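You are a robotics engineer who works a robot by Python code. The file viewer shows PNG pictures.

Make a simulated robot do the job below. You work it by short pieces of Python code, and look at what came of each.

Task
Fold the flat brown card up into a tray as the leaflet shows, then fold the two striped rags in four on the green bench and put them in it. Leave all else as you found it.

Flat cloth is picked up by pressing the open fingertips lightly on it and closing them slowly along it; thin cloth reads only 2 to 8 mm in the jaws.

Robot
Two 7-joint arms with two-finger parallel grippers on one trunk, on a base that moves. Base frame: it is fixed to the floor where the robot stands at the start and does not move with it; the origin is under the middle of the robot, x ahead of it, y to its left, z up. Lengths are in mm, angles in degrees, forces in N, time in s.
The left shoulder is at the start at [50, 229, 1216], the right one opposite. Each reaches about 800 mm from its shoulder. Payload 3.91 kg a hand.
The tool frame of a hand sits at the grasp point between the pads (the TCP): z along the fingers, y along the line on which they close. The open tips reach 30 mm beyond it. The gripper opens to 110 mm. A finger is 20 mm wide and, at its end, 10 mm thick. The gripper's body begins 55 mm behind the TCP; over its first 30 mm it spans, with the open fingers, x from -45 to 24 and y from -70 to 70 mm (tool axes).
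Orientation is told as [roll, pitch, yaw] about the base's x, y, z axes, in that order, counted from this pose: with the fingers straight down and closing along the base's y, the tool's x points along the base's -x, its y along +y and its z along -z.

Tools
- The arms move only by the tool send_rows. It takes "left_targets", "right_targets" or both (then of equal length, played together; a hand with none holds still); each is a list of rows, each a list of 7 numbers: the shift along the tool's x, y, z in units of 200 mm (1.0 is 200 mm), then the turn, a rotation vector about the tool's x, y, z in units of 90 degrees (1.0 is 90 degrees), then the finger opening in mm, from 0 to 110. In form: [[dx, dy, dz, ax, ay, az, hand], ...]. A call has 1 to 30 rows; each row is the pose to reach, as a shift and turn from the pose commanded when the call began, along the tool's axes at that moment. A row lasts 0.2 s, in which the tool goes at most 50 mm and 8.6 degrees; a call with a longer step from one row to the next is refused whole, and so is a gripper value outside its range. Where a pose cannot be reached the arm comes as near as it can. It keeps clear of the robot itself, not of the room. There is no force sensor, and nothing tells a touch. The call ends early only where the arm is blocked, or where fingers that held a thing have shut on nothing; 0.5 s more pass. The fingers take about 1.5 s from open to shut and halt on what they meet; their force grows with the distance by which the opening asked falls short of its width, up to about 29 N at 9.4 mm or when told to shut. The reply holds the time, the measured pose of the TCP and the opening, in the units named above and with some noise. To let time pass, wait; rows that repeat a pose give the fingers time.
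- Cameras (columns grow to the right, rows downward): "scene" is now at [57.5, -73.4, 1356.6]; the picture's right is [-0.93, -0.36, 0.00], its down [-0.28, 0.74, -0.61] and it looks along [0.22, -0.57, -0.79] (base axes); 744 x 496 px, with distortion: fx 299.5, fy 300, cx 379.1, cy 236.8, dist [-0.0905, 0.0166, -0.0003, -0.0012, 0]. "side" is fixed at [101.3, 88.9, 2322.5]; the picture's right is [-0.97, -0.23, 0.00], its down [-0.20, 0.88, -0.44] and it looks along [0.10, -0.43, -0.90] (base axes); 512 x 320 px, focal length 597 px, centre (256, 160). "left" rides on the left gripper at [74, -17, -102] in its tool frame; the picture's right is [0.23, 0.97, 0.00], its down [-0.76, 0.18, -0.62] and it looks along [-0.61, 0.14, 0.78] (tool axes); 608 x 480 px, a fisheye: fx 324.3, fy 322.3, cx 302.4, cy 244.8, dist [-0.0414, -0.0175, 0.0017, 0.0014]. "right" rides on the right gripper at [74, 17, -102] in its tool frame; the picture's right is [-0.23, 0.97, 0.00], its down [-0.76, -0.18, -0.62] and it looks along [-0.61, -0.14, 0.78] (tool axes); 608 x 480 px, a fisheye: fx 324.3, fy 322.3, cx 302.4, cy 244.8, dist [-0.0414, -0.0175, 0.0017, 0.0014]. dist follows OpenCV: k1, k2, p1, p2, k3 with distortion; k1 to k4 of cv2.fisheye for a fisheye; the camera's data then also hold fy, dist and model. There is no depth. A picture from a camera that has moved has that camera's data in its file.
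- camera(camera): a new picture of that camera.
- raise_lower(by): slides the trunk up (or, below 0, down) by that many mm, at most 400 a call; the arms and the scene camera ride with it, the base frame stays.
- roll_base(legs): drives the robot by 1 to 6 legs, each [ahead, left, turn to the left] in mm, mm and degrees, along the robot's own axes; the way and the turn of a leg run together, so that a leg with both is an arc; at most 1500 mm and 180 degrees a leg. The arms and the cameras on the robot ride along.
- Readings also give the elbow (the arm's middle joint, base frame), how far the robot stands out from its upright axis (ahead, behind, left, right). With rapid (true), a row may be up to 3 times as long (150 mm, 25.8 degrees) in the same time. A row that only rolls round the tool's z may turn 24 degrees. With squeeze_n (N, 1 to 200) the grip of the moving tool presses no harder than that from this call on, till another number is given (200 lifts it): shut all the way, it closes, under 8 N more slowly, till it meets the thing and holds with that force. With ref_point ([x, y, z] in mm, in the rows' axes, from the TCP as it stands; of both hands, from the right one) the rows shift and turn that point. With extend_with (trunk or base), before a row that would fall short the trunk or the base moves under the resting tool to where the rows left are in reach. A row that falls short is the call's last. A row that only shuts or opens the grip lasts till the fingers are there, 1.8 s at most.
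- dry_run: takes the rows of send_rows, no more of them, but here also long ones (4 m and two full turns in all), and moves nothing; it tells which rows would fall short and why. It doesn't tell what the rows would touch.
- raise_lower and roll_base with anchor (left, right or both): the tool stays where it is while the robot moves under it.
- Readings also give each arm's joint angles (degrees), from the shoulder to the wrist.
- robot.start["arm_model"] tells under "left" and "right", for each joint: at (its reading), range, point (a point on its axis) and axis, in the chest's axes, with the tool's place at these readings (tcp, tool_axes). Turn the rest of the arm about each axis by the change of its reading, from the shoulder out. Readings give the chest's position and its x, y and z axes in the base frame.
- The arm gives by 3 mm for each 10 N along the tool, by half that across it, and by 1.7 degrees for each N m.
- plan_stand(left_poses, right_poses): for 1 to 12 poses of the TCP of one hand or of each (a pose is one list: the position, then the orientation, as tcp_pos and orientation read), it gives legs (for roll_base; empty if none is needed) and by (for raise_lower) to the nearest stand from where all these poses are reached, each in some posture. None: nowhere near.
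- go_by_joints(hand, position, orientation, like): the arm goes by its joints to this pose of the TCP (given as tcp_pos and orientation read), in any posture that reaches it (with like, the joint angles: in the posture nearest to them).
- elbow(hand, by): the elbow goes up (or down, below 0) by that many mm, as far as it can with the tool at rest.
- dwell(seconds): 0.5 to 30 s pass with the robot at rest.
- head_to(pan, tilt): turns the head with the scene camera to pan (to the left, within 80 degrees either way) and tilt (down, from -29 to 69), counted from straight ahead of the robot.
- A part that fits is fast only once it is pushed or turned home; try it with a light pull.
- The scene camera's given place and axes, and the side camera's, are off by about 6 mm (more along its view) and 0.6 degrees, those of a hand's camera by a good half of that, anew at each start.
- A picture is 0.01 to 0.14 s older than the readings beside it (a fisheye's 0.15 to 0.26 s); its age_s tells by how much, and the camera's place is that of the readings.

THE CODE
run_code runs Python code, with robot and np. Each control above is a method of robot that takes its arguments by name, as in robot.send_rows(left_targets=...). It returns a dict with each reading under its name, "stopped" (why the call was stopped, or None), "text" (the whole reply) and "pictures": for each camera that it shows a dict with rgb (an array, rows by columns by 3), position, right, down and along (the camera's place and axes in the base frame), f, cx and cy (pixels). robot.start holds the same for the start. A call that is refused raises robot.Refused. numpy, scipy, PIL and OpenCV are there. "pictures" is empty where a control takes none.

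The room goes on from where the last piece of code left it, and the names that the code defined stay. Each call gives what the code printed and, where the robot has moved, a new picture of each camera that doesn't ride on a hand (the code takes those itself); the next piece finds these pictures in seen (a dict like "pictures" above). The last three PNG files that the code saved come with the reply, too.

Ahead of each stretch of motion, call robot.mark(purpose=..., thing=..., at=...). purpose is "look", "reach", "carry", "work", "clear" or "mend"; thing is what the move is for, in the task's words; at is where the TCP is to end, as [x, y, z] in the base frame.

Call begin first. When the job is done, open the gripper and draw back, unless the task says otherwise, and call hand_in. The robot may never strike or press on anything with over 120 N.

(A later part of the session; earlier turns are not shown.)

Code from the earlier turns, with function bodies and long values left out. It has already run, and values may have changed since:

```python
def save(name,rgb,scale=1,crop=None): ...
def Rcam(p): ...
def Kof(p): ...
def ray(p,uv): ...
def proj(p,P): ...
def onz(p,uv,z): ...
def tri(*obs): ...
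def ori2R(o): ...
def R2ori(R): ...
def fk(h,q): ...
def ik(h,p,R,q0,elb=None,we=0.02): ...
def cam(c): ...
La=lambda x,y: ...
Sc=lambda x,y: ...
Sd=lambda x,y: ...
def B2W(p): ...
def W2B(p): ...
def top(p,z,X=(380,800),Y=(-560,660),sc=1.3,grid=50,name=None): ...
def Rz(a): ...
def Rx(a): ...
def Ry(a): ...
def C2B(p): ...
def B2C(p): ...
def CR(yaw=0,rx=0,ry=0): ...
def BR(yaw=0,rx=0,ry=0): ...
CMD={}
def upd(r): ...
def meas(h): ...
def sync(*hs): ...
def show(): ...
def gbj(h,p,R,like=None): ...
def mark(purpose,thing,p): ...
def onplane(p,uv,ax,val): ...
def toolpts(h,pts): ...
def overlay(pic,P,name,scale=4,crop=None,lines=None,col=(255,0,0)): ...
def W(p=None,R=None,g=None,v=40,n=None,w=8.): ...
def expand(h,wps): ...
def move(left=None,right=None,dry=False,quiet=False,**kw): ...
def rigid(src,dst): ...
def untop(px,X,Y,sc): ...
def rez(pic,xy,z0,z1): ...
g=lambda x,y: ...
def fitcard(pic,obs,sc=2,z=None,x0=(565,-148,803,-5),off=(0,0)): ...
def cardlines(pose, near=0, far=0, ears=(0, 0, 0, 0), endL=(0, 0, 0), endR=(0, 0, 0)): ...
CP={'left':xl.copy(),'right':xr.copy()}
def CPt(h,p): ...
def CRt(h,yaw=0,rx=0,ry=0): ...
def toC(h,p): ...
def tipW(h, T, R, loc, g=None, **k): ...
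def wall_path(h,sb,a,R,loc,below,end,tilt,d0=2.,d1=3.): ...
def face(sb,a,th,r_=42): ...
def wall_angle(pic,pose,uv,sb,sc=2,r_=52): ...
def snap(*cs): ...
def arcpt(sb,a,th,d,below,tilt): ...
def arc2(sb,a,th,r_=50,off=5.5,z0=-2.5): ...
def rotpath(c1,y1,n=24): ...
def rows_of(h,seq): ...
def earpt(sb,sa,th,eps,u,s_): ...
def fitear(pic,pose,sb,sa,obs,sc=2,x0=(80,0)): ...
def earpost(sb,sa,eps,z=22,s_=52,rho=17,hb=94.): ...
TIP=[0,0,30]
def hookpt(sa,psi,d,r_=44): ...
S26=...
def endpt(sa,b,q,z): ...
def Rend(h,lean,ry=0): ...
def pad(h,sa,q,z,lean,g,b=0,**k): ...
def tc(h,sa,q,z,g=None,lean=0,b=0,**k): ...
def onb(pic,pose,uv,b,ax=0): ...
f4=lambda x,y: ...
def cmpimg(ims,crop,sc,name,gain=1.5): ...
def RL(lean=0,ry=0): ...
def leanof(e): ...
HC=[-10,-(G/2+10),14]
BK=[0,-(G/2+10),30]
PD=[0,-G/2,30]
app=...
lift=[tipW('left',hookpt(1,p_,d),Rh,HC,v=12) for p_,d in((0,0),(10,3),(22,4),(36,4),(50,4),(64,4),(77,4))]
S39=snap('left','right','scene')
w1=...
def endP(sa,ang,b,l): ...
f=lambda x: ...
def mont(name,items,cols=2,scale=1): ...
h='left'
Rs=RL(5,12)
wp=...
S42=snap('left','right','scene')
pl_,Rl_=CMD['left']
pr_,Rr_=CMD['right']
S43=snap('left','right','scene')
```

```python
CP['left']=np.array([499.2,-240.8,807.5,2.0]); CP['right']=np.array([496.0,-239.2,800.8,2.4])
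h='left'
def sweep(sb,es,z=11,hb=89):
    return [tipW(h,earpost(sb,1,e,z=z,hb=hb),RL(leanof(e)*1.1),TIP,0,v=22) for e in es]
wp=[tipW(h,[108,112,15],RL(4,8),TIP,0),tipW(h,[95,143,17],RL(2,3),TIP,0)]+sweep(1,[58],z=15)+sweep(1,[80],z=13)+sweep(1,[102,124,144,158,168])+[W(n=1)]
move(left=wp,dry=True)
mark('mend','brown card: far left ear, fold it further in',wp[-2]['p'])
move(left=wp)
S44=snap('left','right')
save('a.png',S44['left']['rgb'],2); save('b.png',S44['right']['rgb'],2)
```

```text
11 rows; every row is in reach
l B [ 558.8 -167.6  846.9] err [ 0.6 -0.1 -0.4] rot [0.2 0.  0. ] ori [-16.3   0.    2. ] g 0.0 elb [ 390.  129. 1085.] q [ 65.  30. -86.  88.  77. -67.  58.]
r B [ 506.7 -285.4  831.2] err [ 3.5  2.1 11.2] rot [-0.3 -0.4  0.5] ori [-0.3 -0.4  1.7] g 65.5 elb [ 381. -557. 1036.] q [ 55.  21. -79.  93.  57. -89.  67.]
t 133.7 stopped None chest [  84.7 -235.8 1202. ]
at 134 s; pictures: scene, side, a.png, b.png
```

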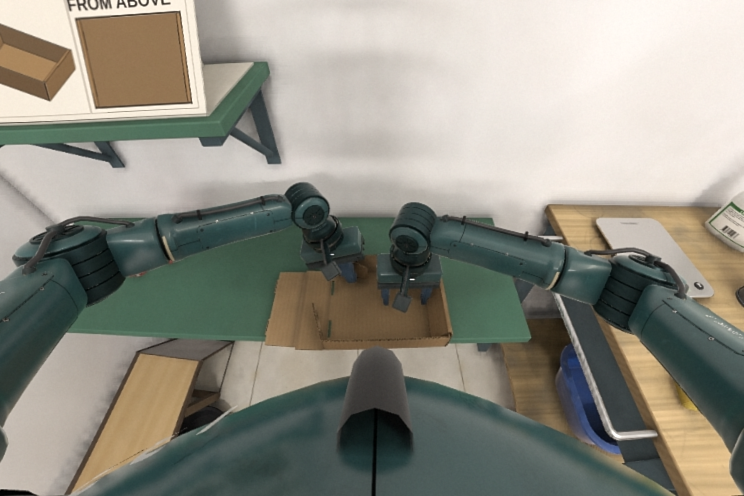

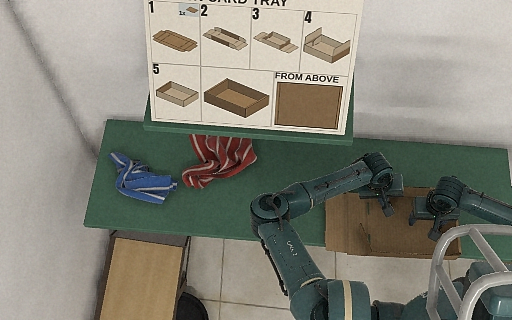

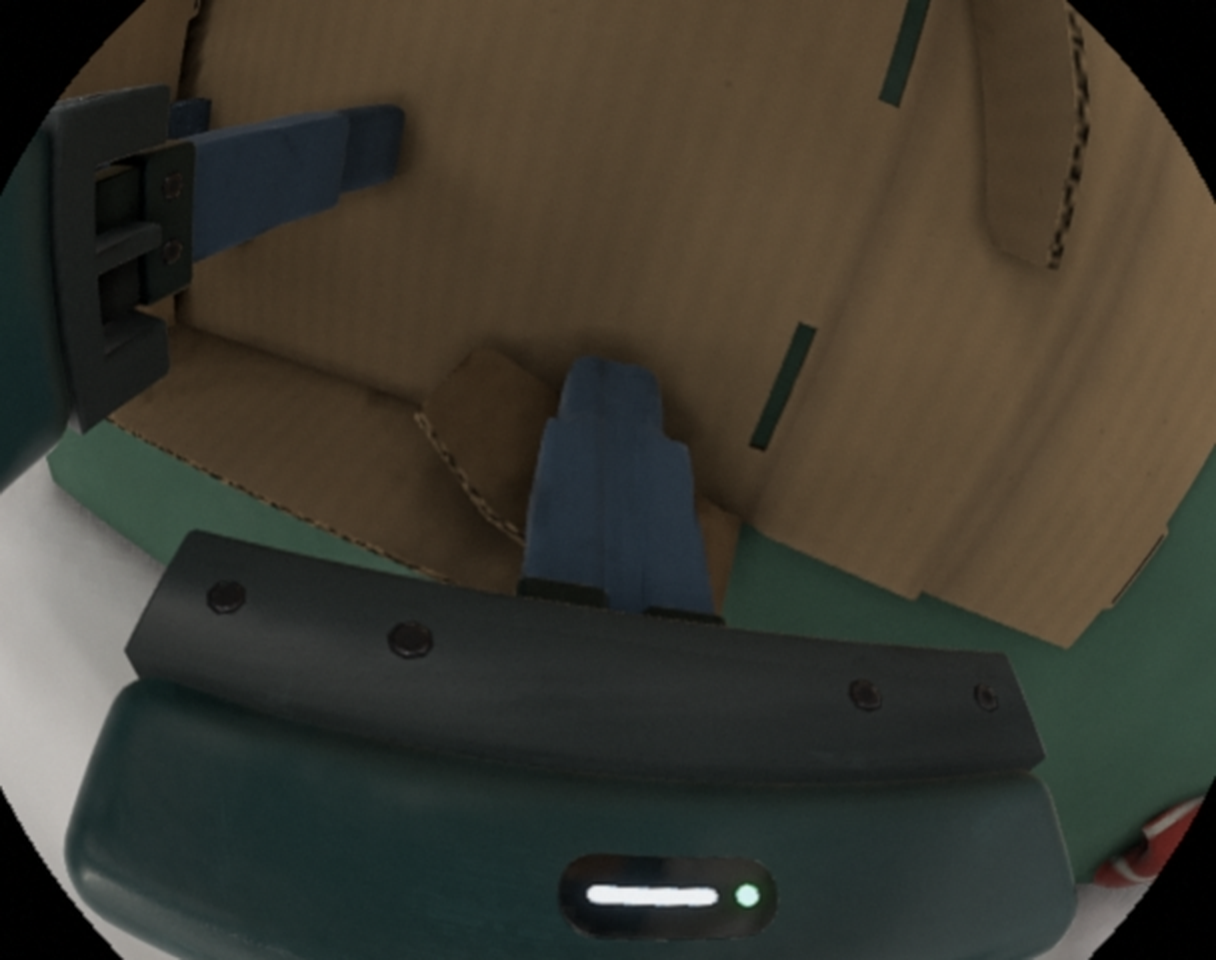

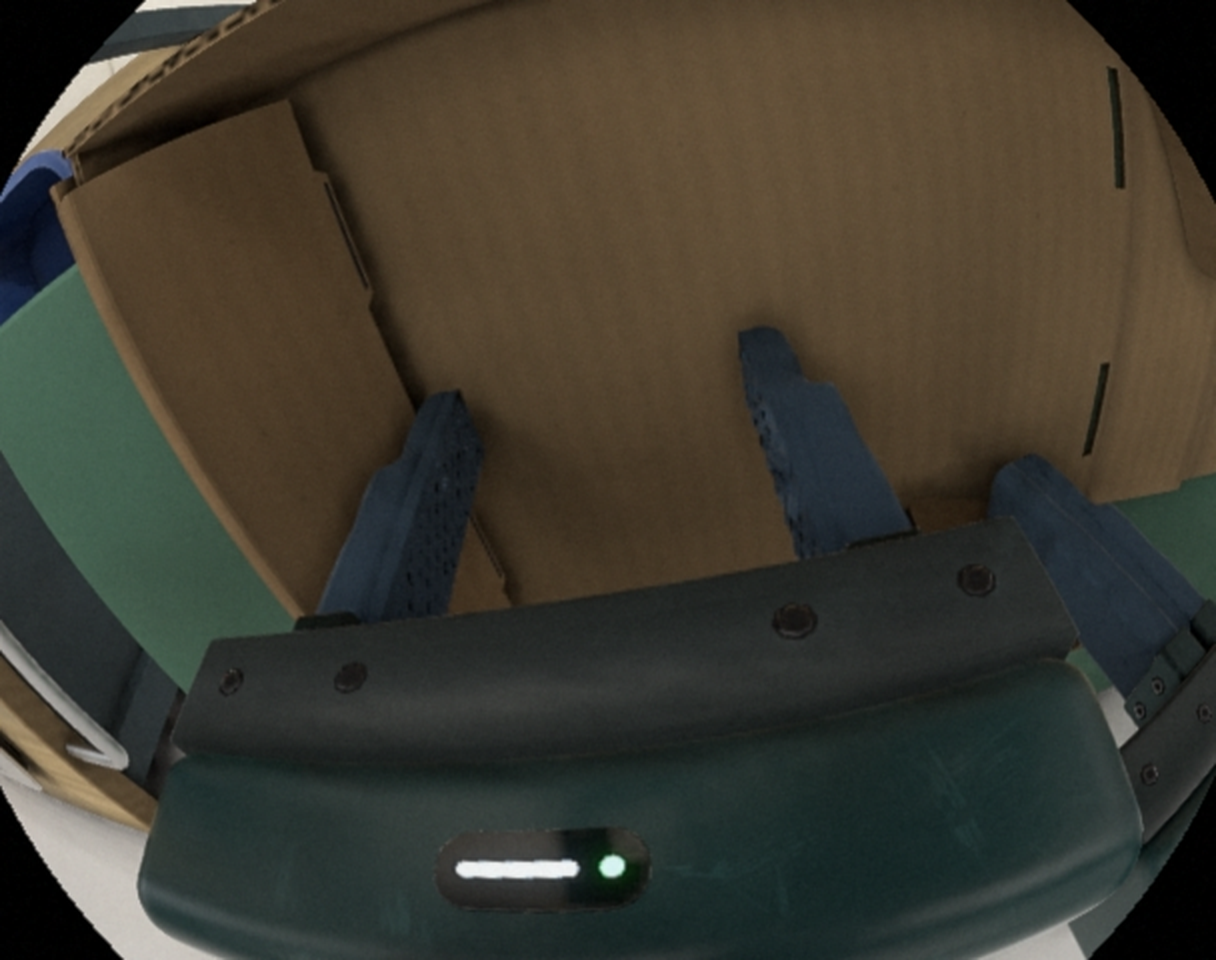

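```python
x=fitcard(S44['left'],[((28.5,104),(798,323)),((28.5,108),(816,327)),((63.5,104),(751,444)),((63.5,108),(766,450)),((-28.5,104),(879,98)),((-28.5,108),(899,106)),((87,112),(742,520))],x0=(499,-241,807,2))
fitear(S44['left'],x,1,1,[((35,81),(420,412)),((46,58),(478,505)),((2,77),(487,347))],x0=(85,165))
overlay(S44['left'],None,'a.png',2,lines=cardlines(x,85,85,(72,90,165,90),(3,0,0),(85,90,70)))
```

```text
fit [ 503.5 -246.   807.     2. ] res [[0.6, -0.5], [-0.4, 0.6], [-1.0, -0.5], [-1.2, -0.7], [0.8, 0.2], [-0.6, -0.0], [1.8, 1.0]]
wall,ear [ 84.8 161.3] res [2.1 2.1 5.4 0.2 6.8 5. ]
at 134 s; pictures: a.png
```

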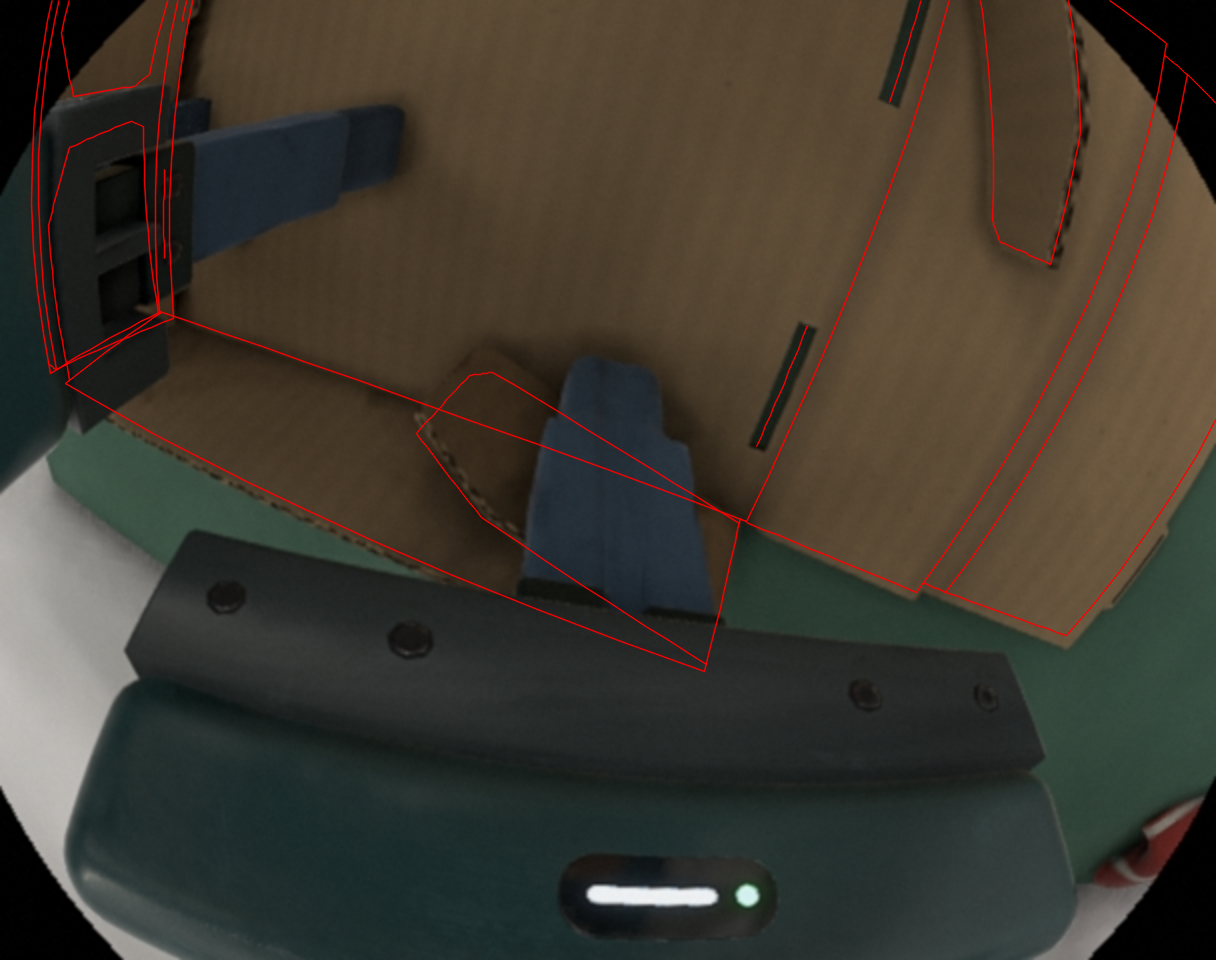

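```python
h='left'
wp=[tipW(h,earpost(1,1,168,z=11,hb=89)+[5.5,-2,0],RL(16.5),TIP,0),W(n=1)]+[tipW(h,earpost(1,1,e,z=z,hb=89,rho=19),RL(leanof(e)*1.1),TIP,0,v=40) for e,z in((135,12),(100,14))]+[tipW(h,[18,150,16],RL(6),TIP,0),tipW(h,[-14,157,16],RL(3),TIP,0),tipW(h,earpost(-1,1,60,z=15,hb=87),RL(2),TIP,0),W(n=1)]
mark('mend','brown card: left ears, fold them further in',wp[-2]['p'])
move(left=wp)
S45=snap('left','right','scene')
save('a.png',S45['left']['rgb'],2); save('b.png',S45['right']['rgb'],2); top(S45['scene'],803,(380,680),(-420,40),3,name='c.png')
```

```text
l B [444.4 -90.4 852.4] err [ 1.   0.5 -0.1] rot [-0.1 -0.   0. ] ori [-2.1  0.   2. ] g 0.0 elb [ 350.  196. 1101.] q [ 65.  44. -93. 116.  65. -78.  76.]
r B [ 506.8 -285.4  831.2] err [ 3.6  2.1 11.2] rot [-0.3 -0.4  0.5] ori [-0.3 -0.4  1.7] g 65.5 elb [ 381. -558. 1035.] q [ 55.  21. -79.  93.  57. -89.  67.]
t 135.6 stopped None chest [  84.6 -235.8 1200.9]
at 136 s; pictures: scene, side, a.png, b.png, c.png
```

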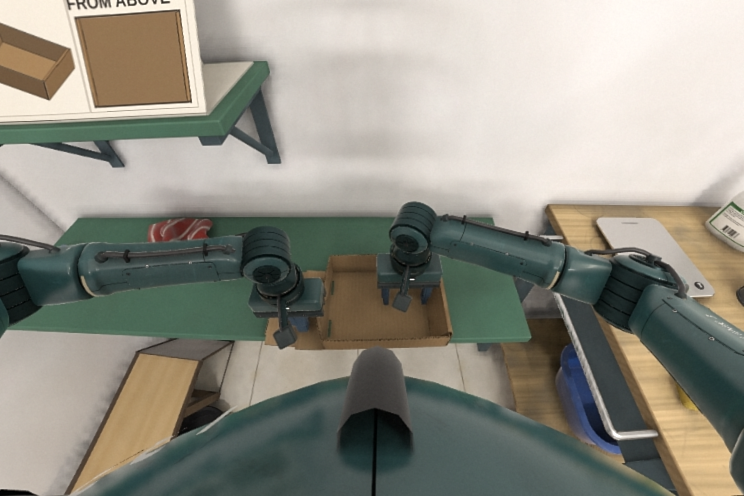

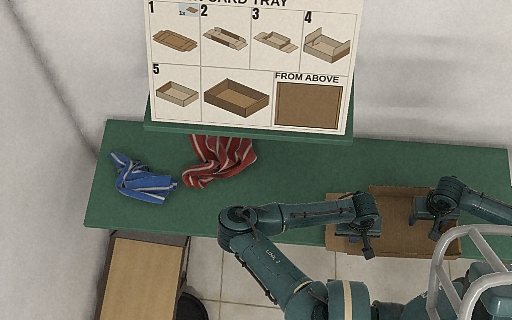

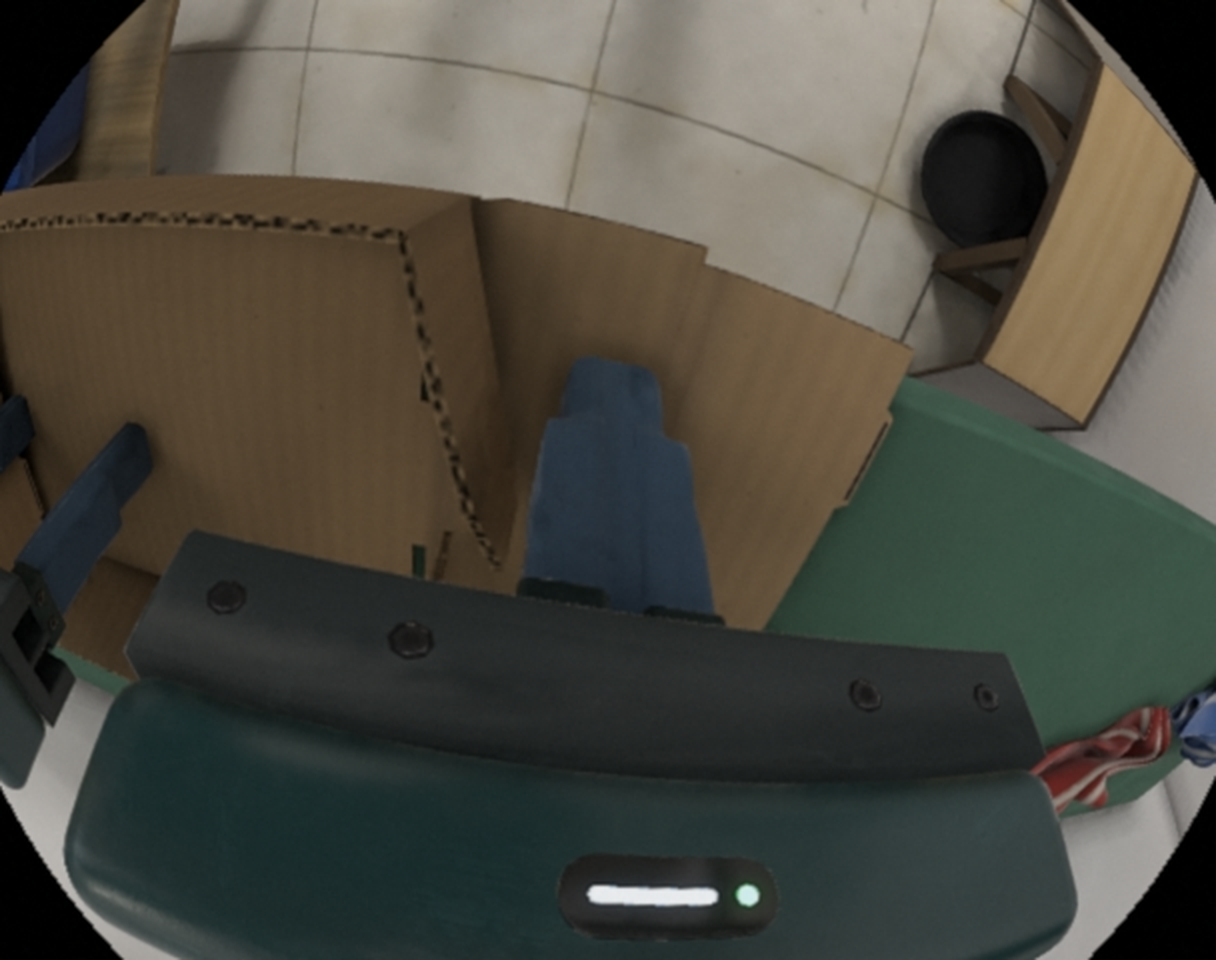

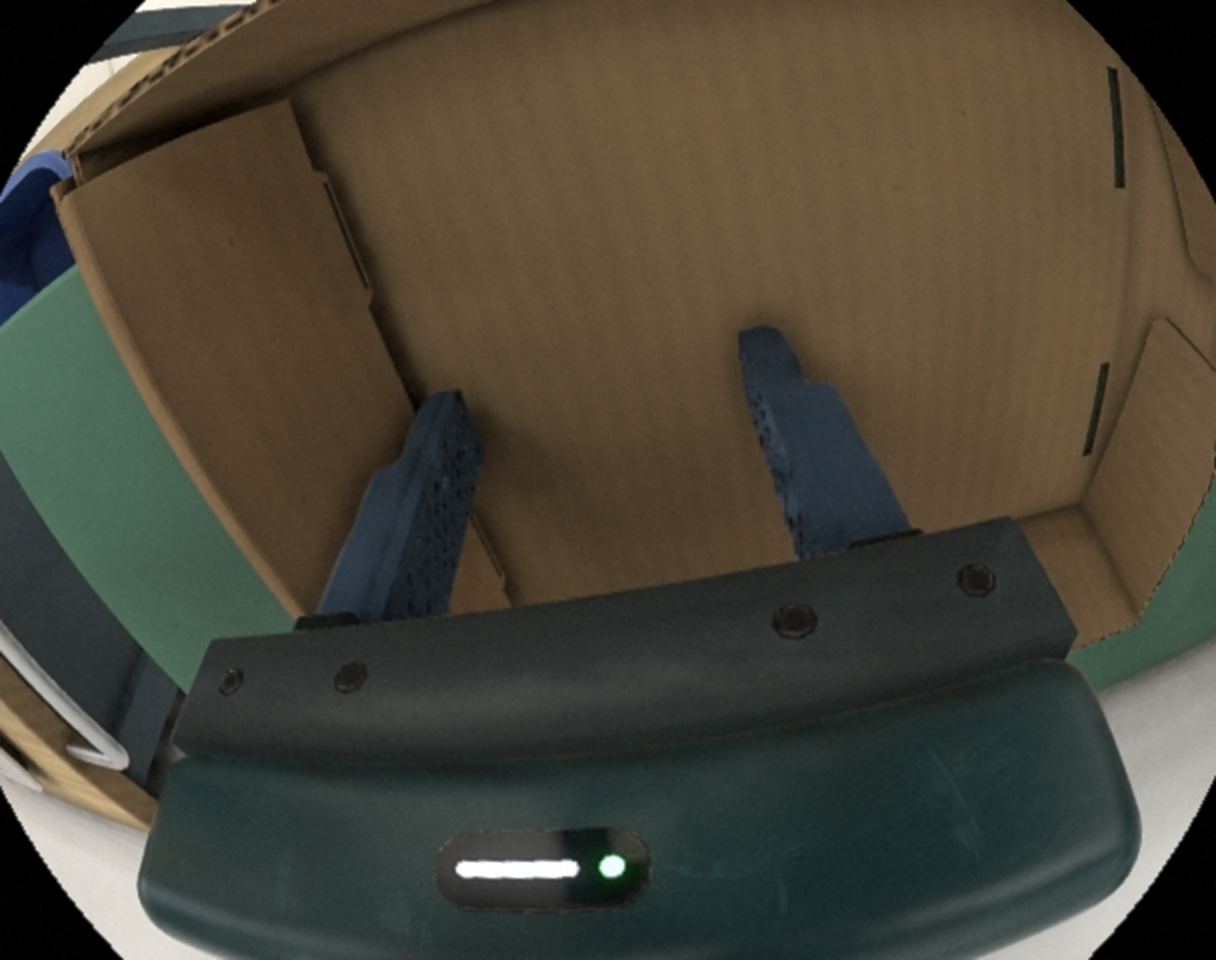

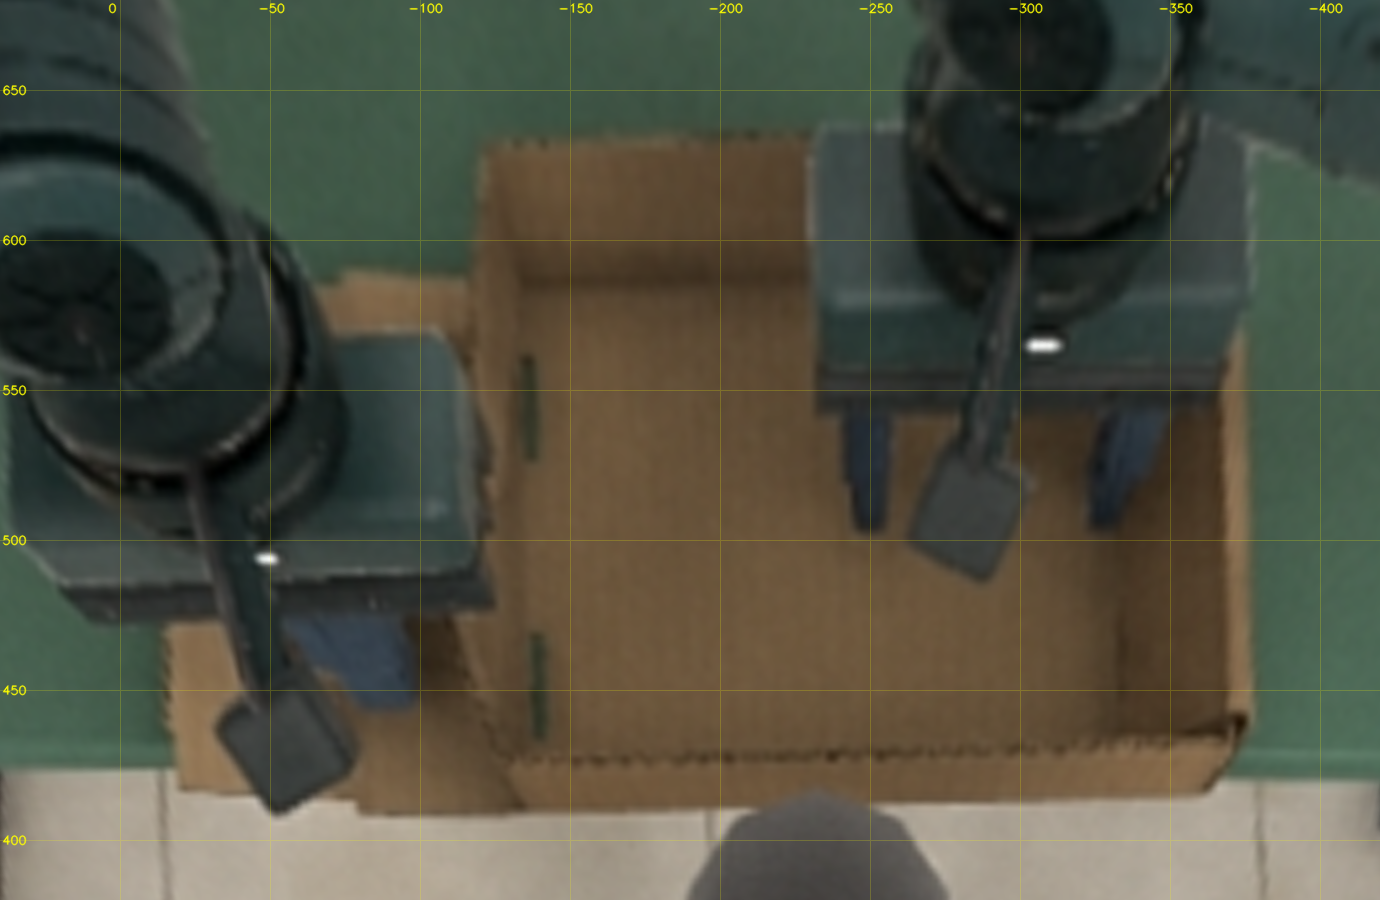

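```python
xr=fitcard(S45['right'],[((-63.5,106),(1112,69)),((-28.5,106),(1120,187)),((28.5,106),(1104,364)),((63.5,106),(1087,454)),((86.5,110),(1082,507)),((-86.5,-110,52),(68,150))][:5],x0=(496,-239,797,2))
fitear(S45['right'],xr,1,1,[((2,77),(1152,322)),((8,81),(1167,318)),((50,0),(1139,622))],x0=(85,80))
overlay(S45['right'],None,'b.png',2,lines=cardlines(xr,85,85,(72,90,82,90),(3,0,0),(85,90,70)))
x=fitcard(S45['left'],[((-87,167,3),(706,247)),((-80,224.5,6),(913,349)),((28.5,106),(419,546)),((-88,110,0),(474,198))],x0=(499,-241,807,2),z=807.)
x[2]=807
overlay(S45['left'],None,'a.png',2,lines=cardlines(x,85,85,(72,90,82,90),(3,0,0),(85,90,70)))
```

```text
fit [ 495.9 -241.9  795.4    2.1] res [[-0.2, -0.0], [-0.1, -0.1], [0.8, 0.2], [-0.1, 0.8], [-0.6, -1.0]]
wall,ear [84.7 84.2] res [ 0.  -0.  -0.2  1.9 -0.3 -3.8]
fit [ 501.  -241.   818.5    2.4] res [[1.7, 2.3], [-0.8, -0.9], [0.4, 0.8], [-1.6, -1.9]]
at 136 s; pictures: b.png, a.png
```

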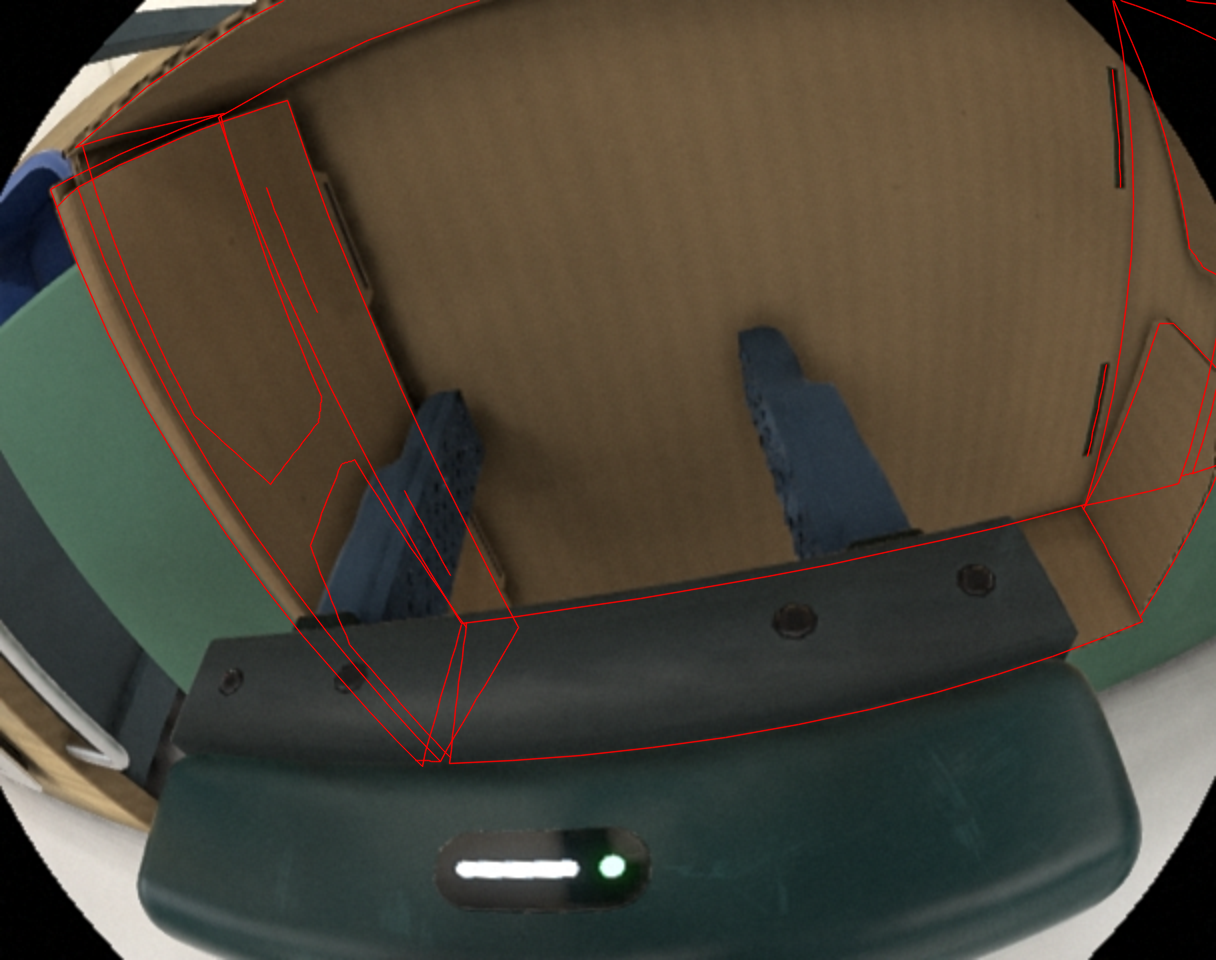

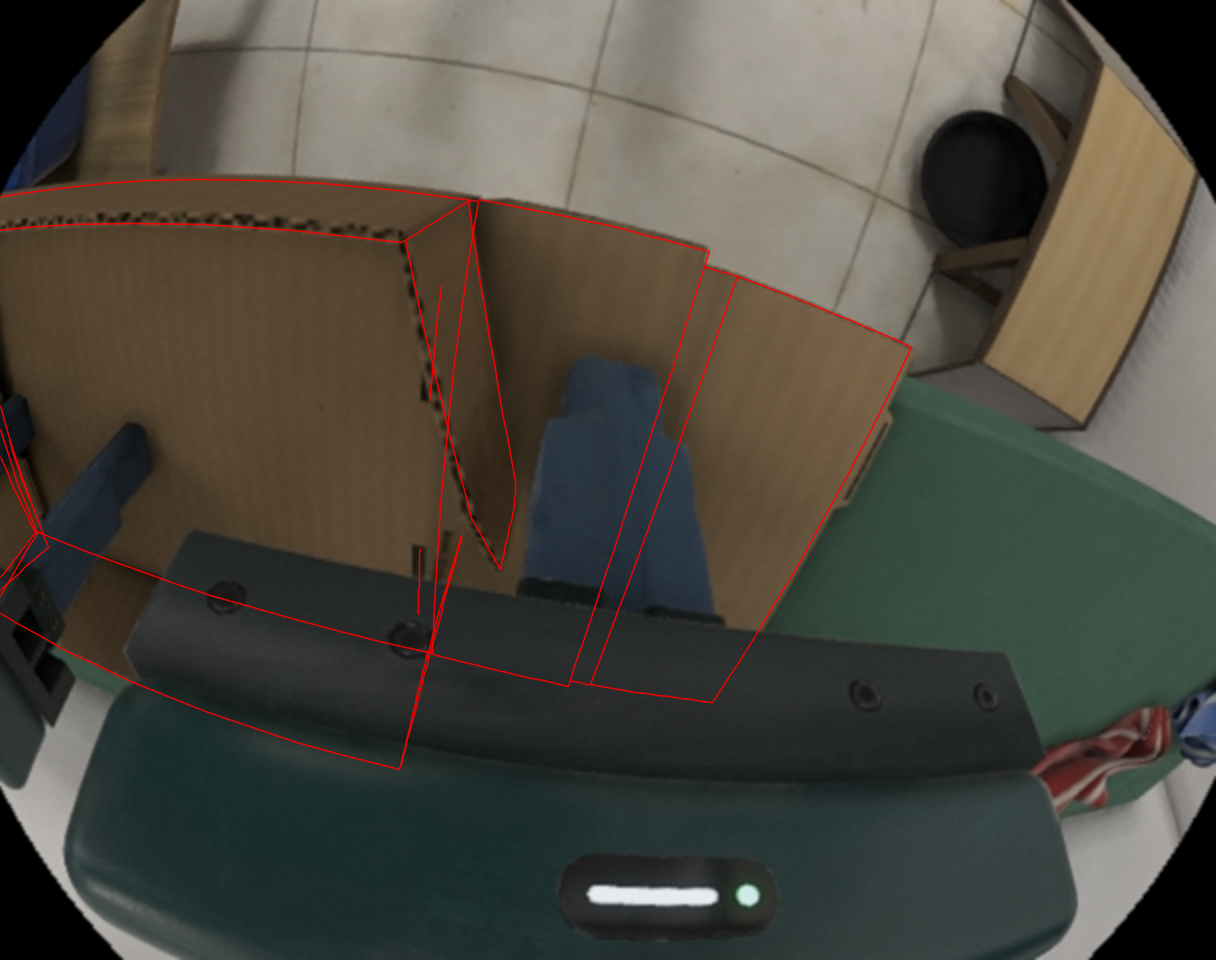

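```python
h='left'
wp=sweep(-1,[80],z=13,hb=87)+sweep(-1,[102,124,144,158],hb=88)+[tipW(h,[-63,61,11],RL(16.5),TIP,0,v=12),W(n=1)]
mark('mend','brown card: near left ear, fold it further in',wp[-2]['p'])
move(left=wp)
S46=snap('left','right')
save('a.png',S46['left']['rgb'],2); overlay(S46['right'],None,'b.png',2,lines=cardlines(xr,85,85,(168,90,84,90),(3,0,0),(85,90,70)))
```

```text
l B [ 435.  -173.6  846.7] err [ 1.2 -0.1 -0.6] rot [0.1 0.  0. ] ori [-16.4   0.    2. ] g 0.0 elb [ 360.  167. 1073.] q [ 60.  38. -90. 115.  64. -67.  80.]
r B [ 506.7 -285.4  831.2] err [ 3.5  2.1 11.2] rot [-0.3 -0.4  0.5] ori [-0.3 -0.4  1.7] g 65.5 elb [ 381. -558. 1035.] q [ 55.  21. -79.  93.  57. -89.  67.]
t 137.3 stopped None chest [  84.5 -235.8 1200.8]
at 137 s; pictures: scene, side, a.png, b.png
```

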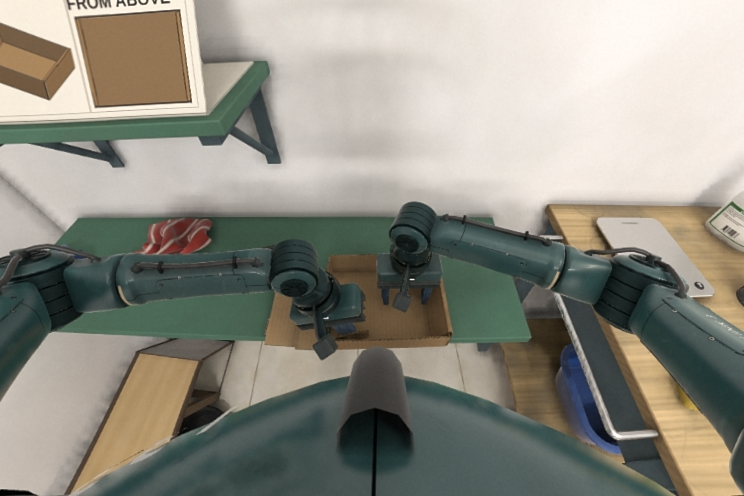

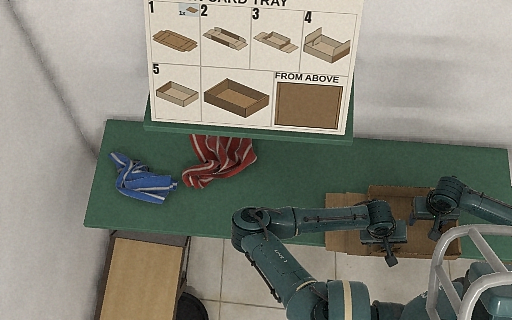

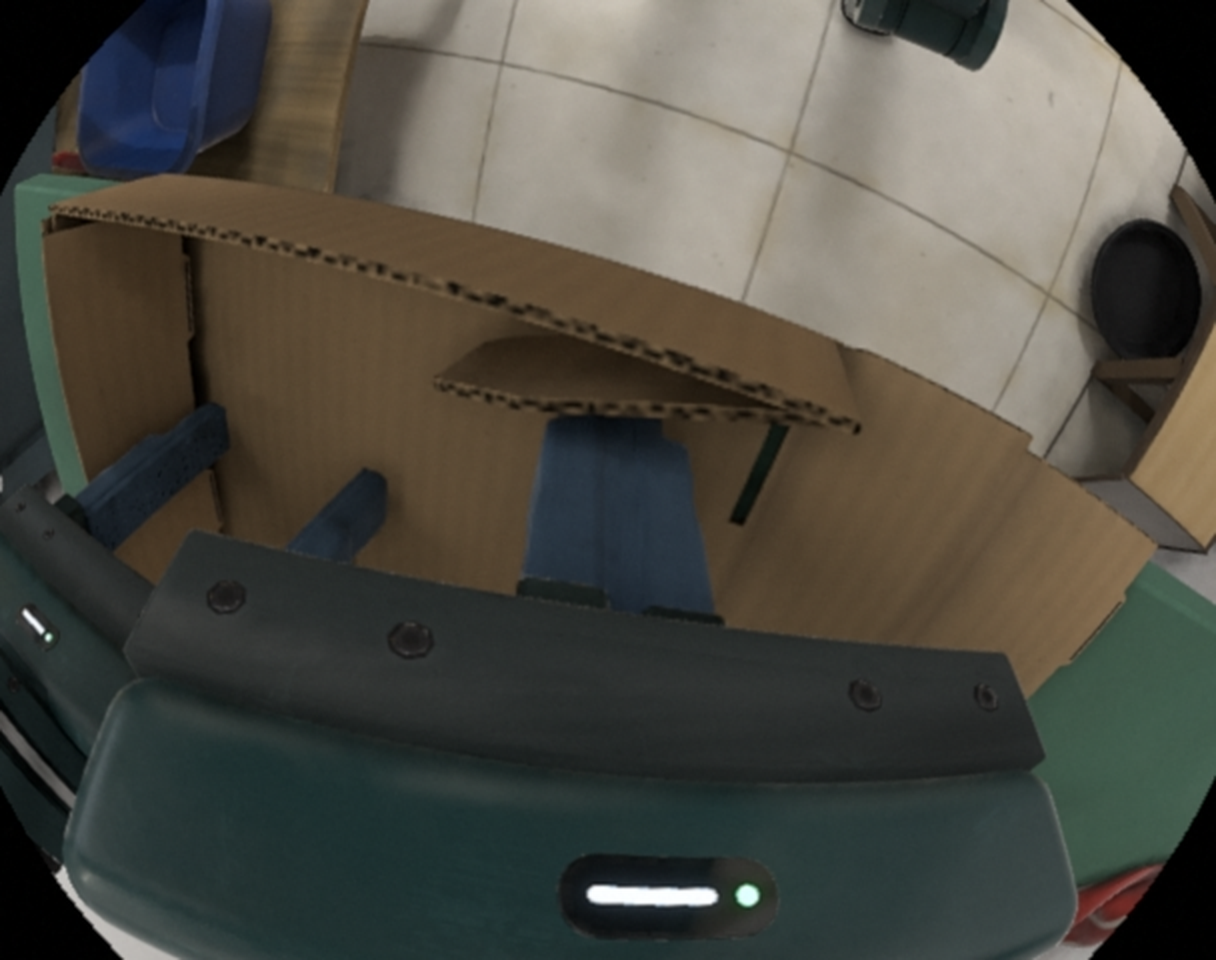

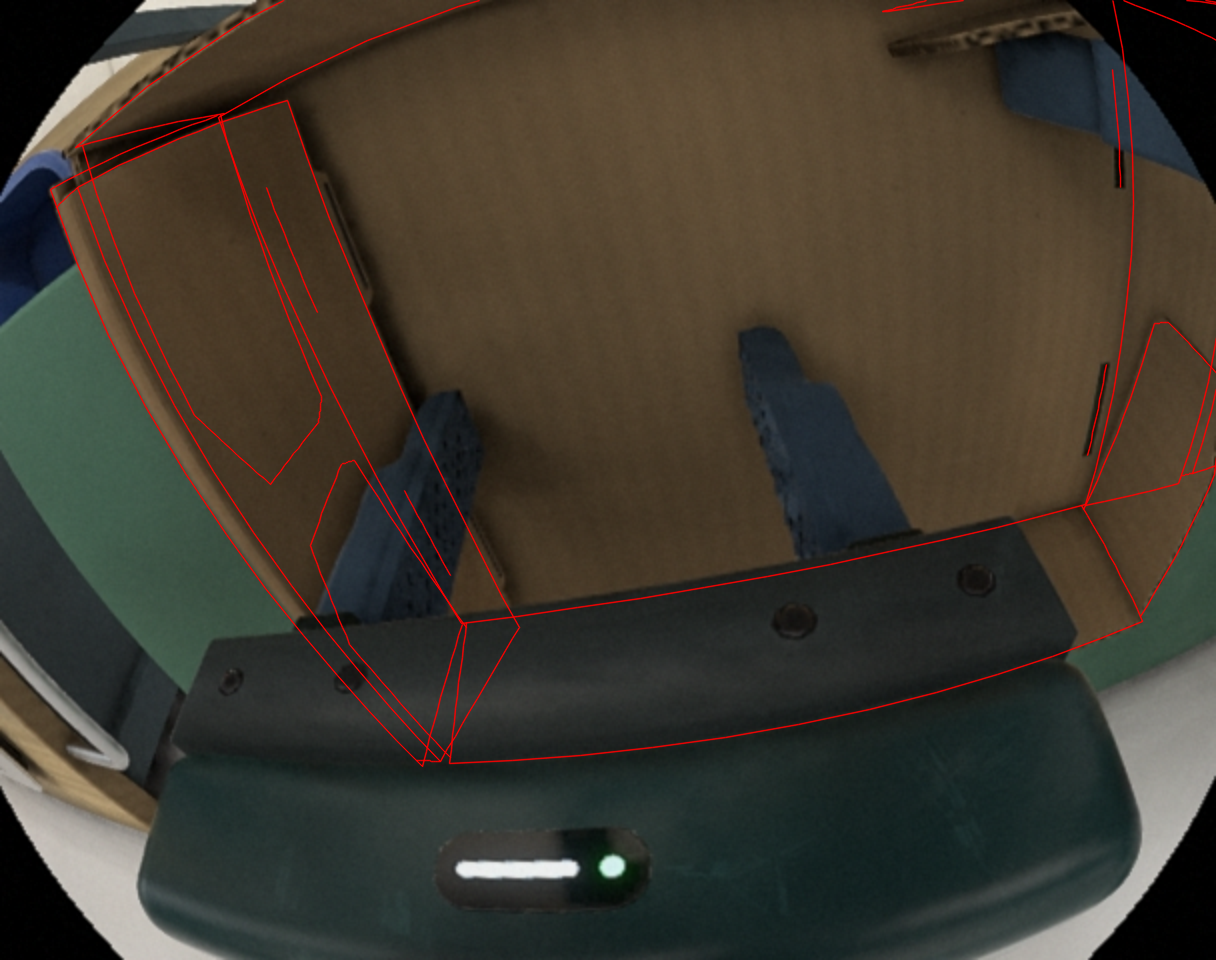

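```python
old=np.array([499.8,-238.8,808,0.8])
def desc(wl,loc):
    for w in wl:
        if w['p'] is None: print('hold',w); continue
        q=(w['p']+w['R']@np.array(loc,float)-old[:3])@Rz(old[3]); print(q.round(1),R2ori(Rz(-old[3])@w['R']).round(1),w['g'],w['v'],w['n'], 'r,psi',round(np.hypot(q[1]-112,q[2]+1.5),1),round(np.degrees(np.arctan2(q[2]+1.5,q[1]-112)),1))
print('app');desc(app,HC);print('lift');desc(lift,HC);print('w1 BK');desc(w1,BK);print('w1 PD');desc(w1,PD)
```

```text
app
[47.2 60.3 45.7] [-11.8  -8.8   1.8] None 25 None r,psi 70.0 137.6
[43.2 79.3 46. ] [-8.5 -8.9  1.3] None 25 None r,psi 57.7 124.6
[47.2 98.3 52.2] [-5.2 -9.   0.8] None 25 None r,psi 55.4 104.3
[ 56.  111.9  64.7] [-2.4 -9.   0.4] None 25 None r,psi 66.2 90.1
[ 20.2 126.3  81.1] [ -0. -16.   0.] None 30 None r,psi 83.9 80.2
[-71.7 148.3  80.6] [  0. -22.  -0.] 46 35 None r,psi 89.7 66.1
[-104.   156.3   36. ] [  0. -26.   0.] None 25 None r,psi 58.0 40.2
[-100.   155.3    0. ] [ -0. -28.   0.] None 18 None r,psi 43.3 2.0
[-91.  155.3  -4. ] [ -0. -28.   0.] None 8 None r,psi 43.4 -3.3
hold {'p': None, 'R': None, 'g': None, 'v': 40, 'n': 1, 'w': 8.0}
lift
[-87.  155.3  -3. ] [ -0. -28.   0.] None 12 None r,psi 43.3 -2.0
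[-84.  154.9   4.7] [ -0. -28.   0.] None 12 None r,psi 43.3 8.2
[-83.  152.7  13.6] [ -0. -28.   0.] None 12 None r,psi 43.4 20.4
[-83.  147.8  23.1] [ -0. -28.   0.] None 12 None r,psi 43.4 34.6
[-83.  140.7  31.2] [ -0. -28.   0.] None 12 None r,psi 43.6 48.7
[-83.  131.9  37.4] [ -0. -28.   0.] None 12 None r,psi 43.7 62.9
[-83.  122.7  41. ] [ -0. -28.   0.] None 12 None r,psi 43.9 75.9
w1 BK
[-81.5 115.9  33.1] [-20.9 -16.9   6.3] None 10 None r,psi 34.8 83.5
[-54.9 115.5  40.5] [-20.2  -8.5   3.1] None 20 None r,psi 42.2 85.3
[-12. 116.  56.] [-20.2  -7.5   2.8] None 25 None r,psi 57.6 86.0
[ -6. 116.  80.] [-19.2  -7.6   2.6] None 25 None r,psi 81.6 87.2
[ -6. 114. 102.] [-17.2  -7.6   2.4] None 24 None r,psi 103.5 88.9
[ -6. 102. 102.] [-16.1  -7.7   2.2] None 15 None r,psi 104.0 95.5
[-6. 87. 95.] [-15.1  -6.8   1.8] None 18 None r,psi 99.7 104.5
[-6.  75.5 83. ] [-15.1  -4.8   1.3] None 18 None r,psi 92.0 113.4
[-6.  69.3 72.6] [-15.   -2.9   0.8] None 14 None r,psi 85.5 119.9
[-6.  66.8 62.1] [-15.   -1.    0.3] None 12 None r,psi 78.0 125.4
hold {'p': None, 'R': None, 'g': None, 'v': 40, 'n': 1, 'w': 8.0}
w1 PD
[-81.5 125.3  29.7] [-20.9 -16.9   6.3] None 10 None r,psi 33.9 66.8
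[-54.9 124.9  37.1] [-20.2  -8.5   3.1] None 20 None r,psi 40.7 71.6
[-12.  125.4  52.6] [-20.2  -7.5   2.8] None 25 None r,psi 55.7 76.1
[ -6.  125.5  76.7] [-19.2  -7.6   2.6] None 25 None r,psi 79.4 80.2
[ -6.  123.6  99.1] [-17.2  -7.6   2.4] None 24 None r,psi 101.2 83.4
[ -6.  111.6  99.2] [-16.1  -7.7   2.2] None 15 None r,psi 100.7 90.2
[-6.  96.7 92.4] [-15.1  -6.8   1.8] None 18 None r,psi 95.2 99.3
[-6.  85.2 80.4] [-15.1  -4.8   1.3] None 18 None r,psi 86.2 108.1
[-6. 79. 70.] [-15.   -2.9   0.8] None 14 None r,psi 78.7 114.8
[-6.  76.5 59.5] [-15.   -1.    0.3] None 12 None r,psi 70.6 120.2
hold {'p': None, 'R': None, 'g': None, 'v': 40, 'n': 1, 'w': 8.0}
at 137 s; pictures: none, as the robot has not moved
```

```python
h='left'
wp=[tipW(h,[-70,60,11],RL(16.5),TIP,0),W(n=1)]
mark('mend','brown card: near left ear, fold it further in',wp[0]['p'])
wp+=[tipW(h,earpost(-1,1,e,z=z,hb=88,rho=19),RL(leanof(e)*1.1),TIP,0,v=40) for e,z in((135,12),(100,15))]
wp+=[tipW(h,[-46,152,26],RL(4,-6),TIP,0)]
move(left=wp,quiet=True)
Rh=RL(0,-28)
app=[tipW(h,[-84,157,44],RL(0,-18),HC,46,v=35),tipW(h,[-104,157,30],RL(0,-26),HC,v=25),tipW(h,[-101,156,2],Rh,HC,v=18),tipW(h,[-93,156,-2],Rh,HC,v=10),W(n=1)]
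mark('reach','brown card: left end wall',app[-2]['p'])
move(left=app)
S47=snap('left','right','scene')
save('a.png',S47['left']['rgb'],2); overlay(S47['right'],None,'b.png',2,lines=cardlines(xr,85,85,(85,90,84,90),(3,0,0),(85,90,70)))
save('c.png',np.hstack([S39['left']['rgb'],S26['right']['rgb']]),1.5)
```

```text
l B [384.9 -55.5 813.6] err [0.7 0.2 0.4] rot [ 0.  -0.2  0.2] ori [  0.  -28.2   2.2] g 46.0 elb [ 290.  228. 1069.] q [  51.   53. -106.  134.   10.  -79.  100.]
r B [ 506.7 -285.4  831.2] err [ 3.5  2.1 11.2] rot [-0.3 -0.4  0.5] ori [-0.3 -0.4  1.7] g 65.5 elb [ 382. -557. 1036.] q [ 55.  21. -79.  93.  57. -89.  67.]
t 141.8 stopped None chest [  84.7 -235.7 1201.6]
at 142 s; pictures: scene, side, a.png, b.png, c.png
```

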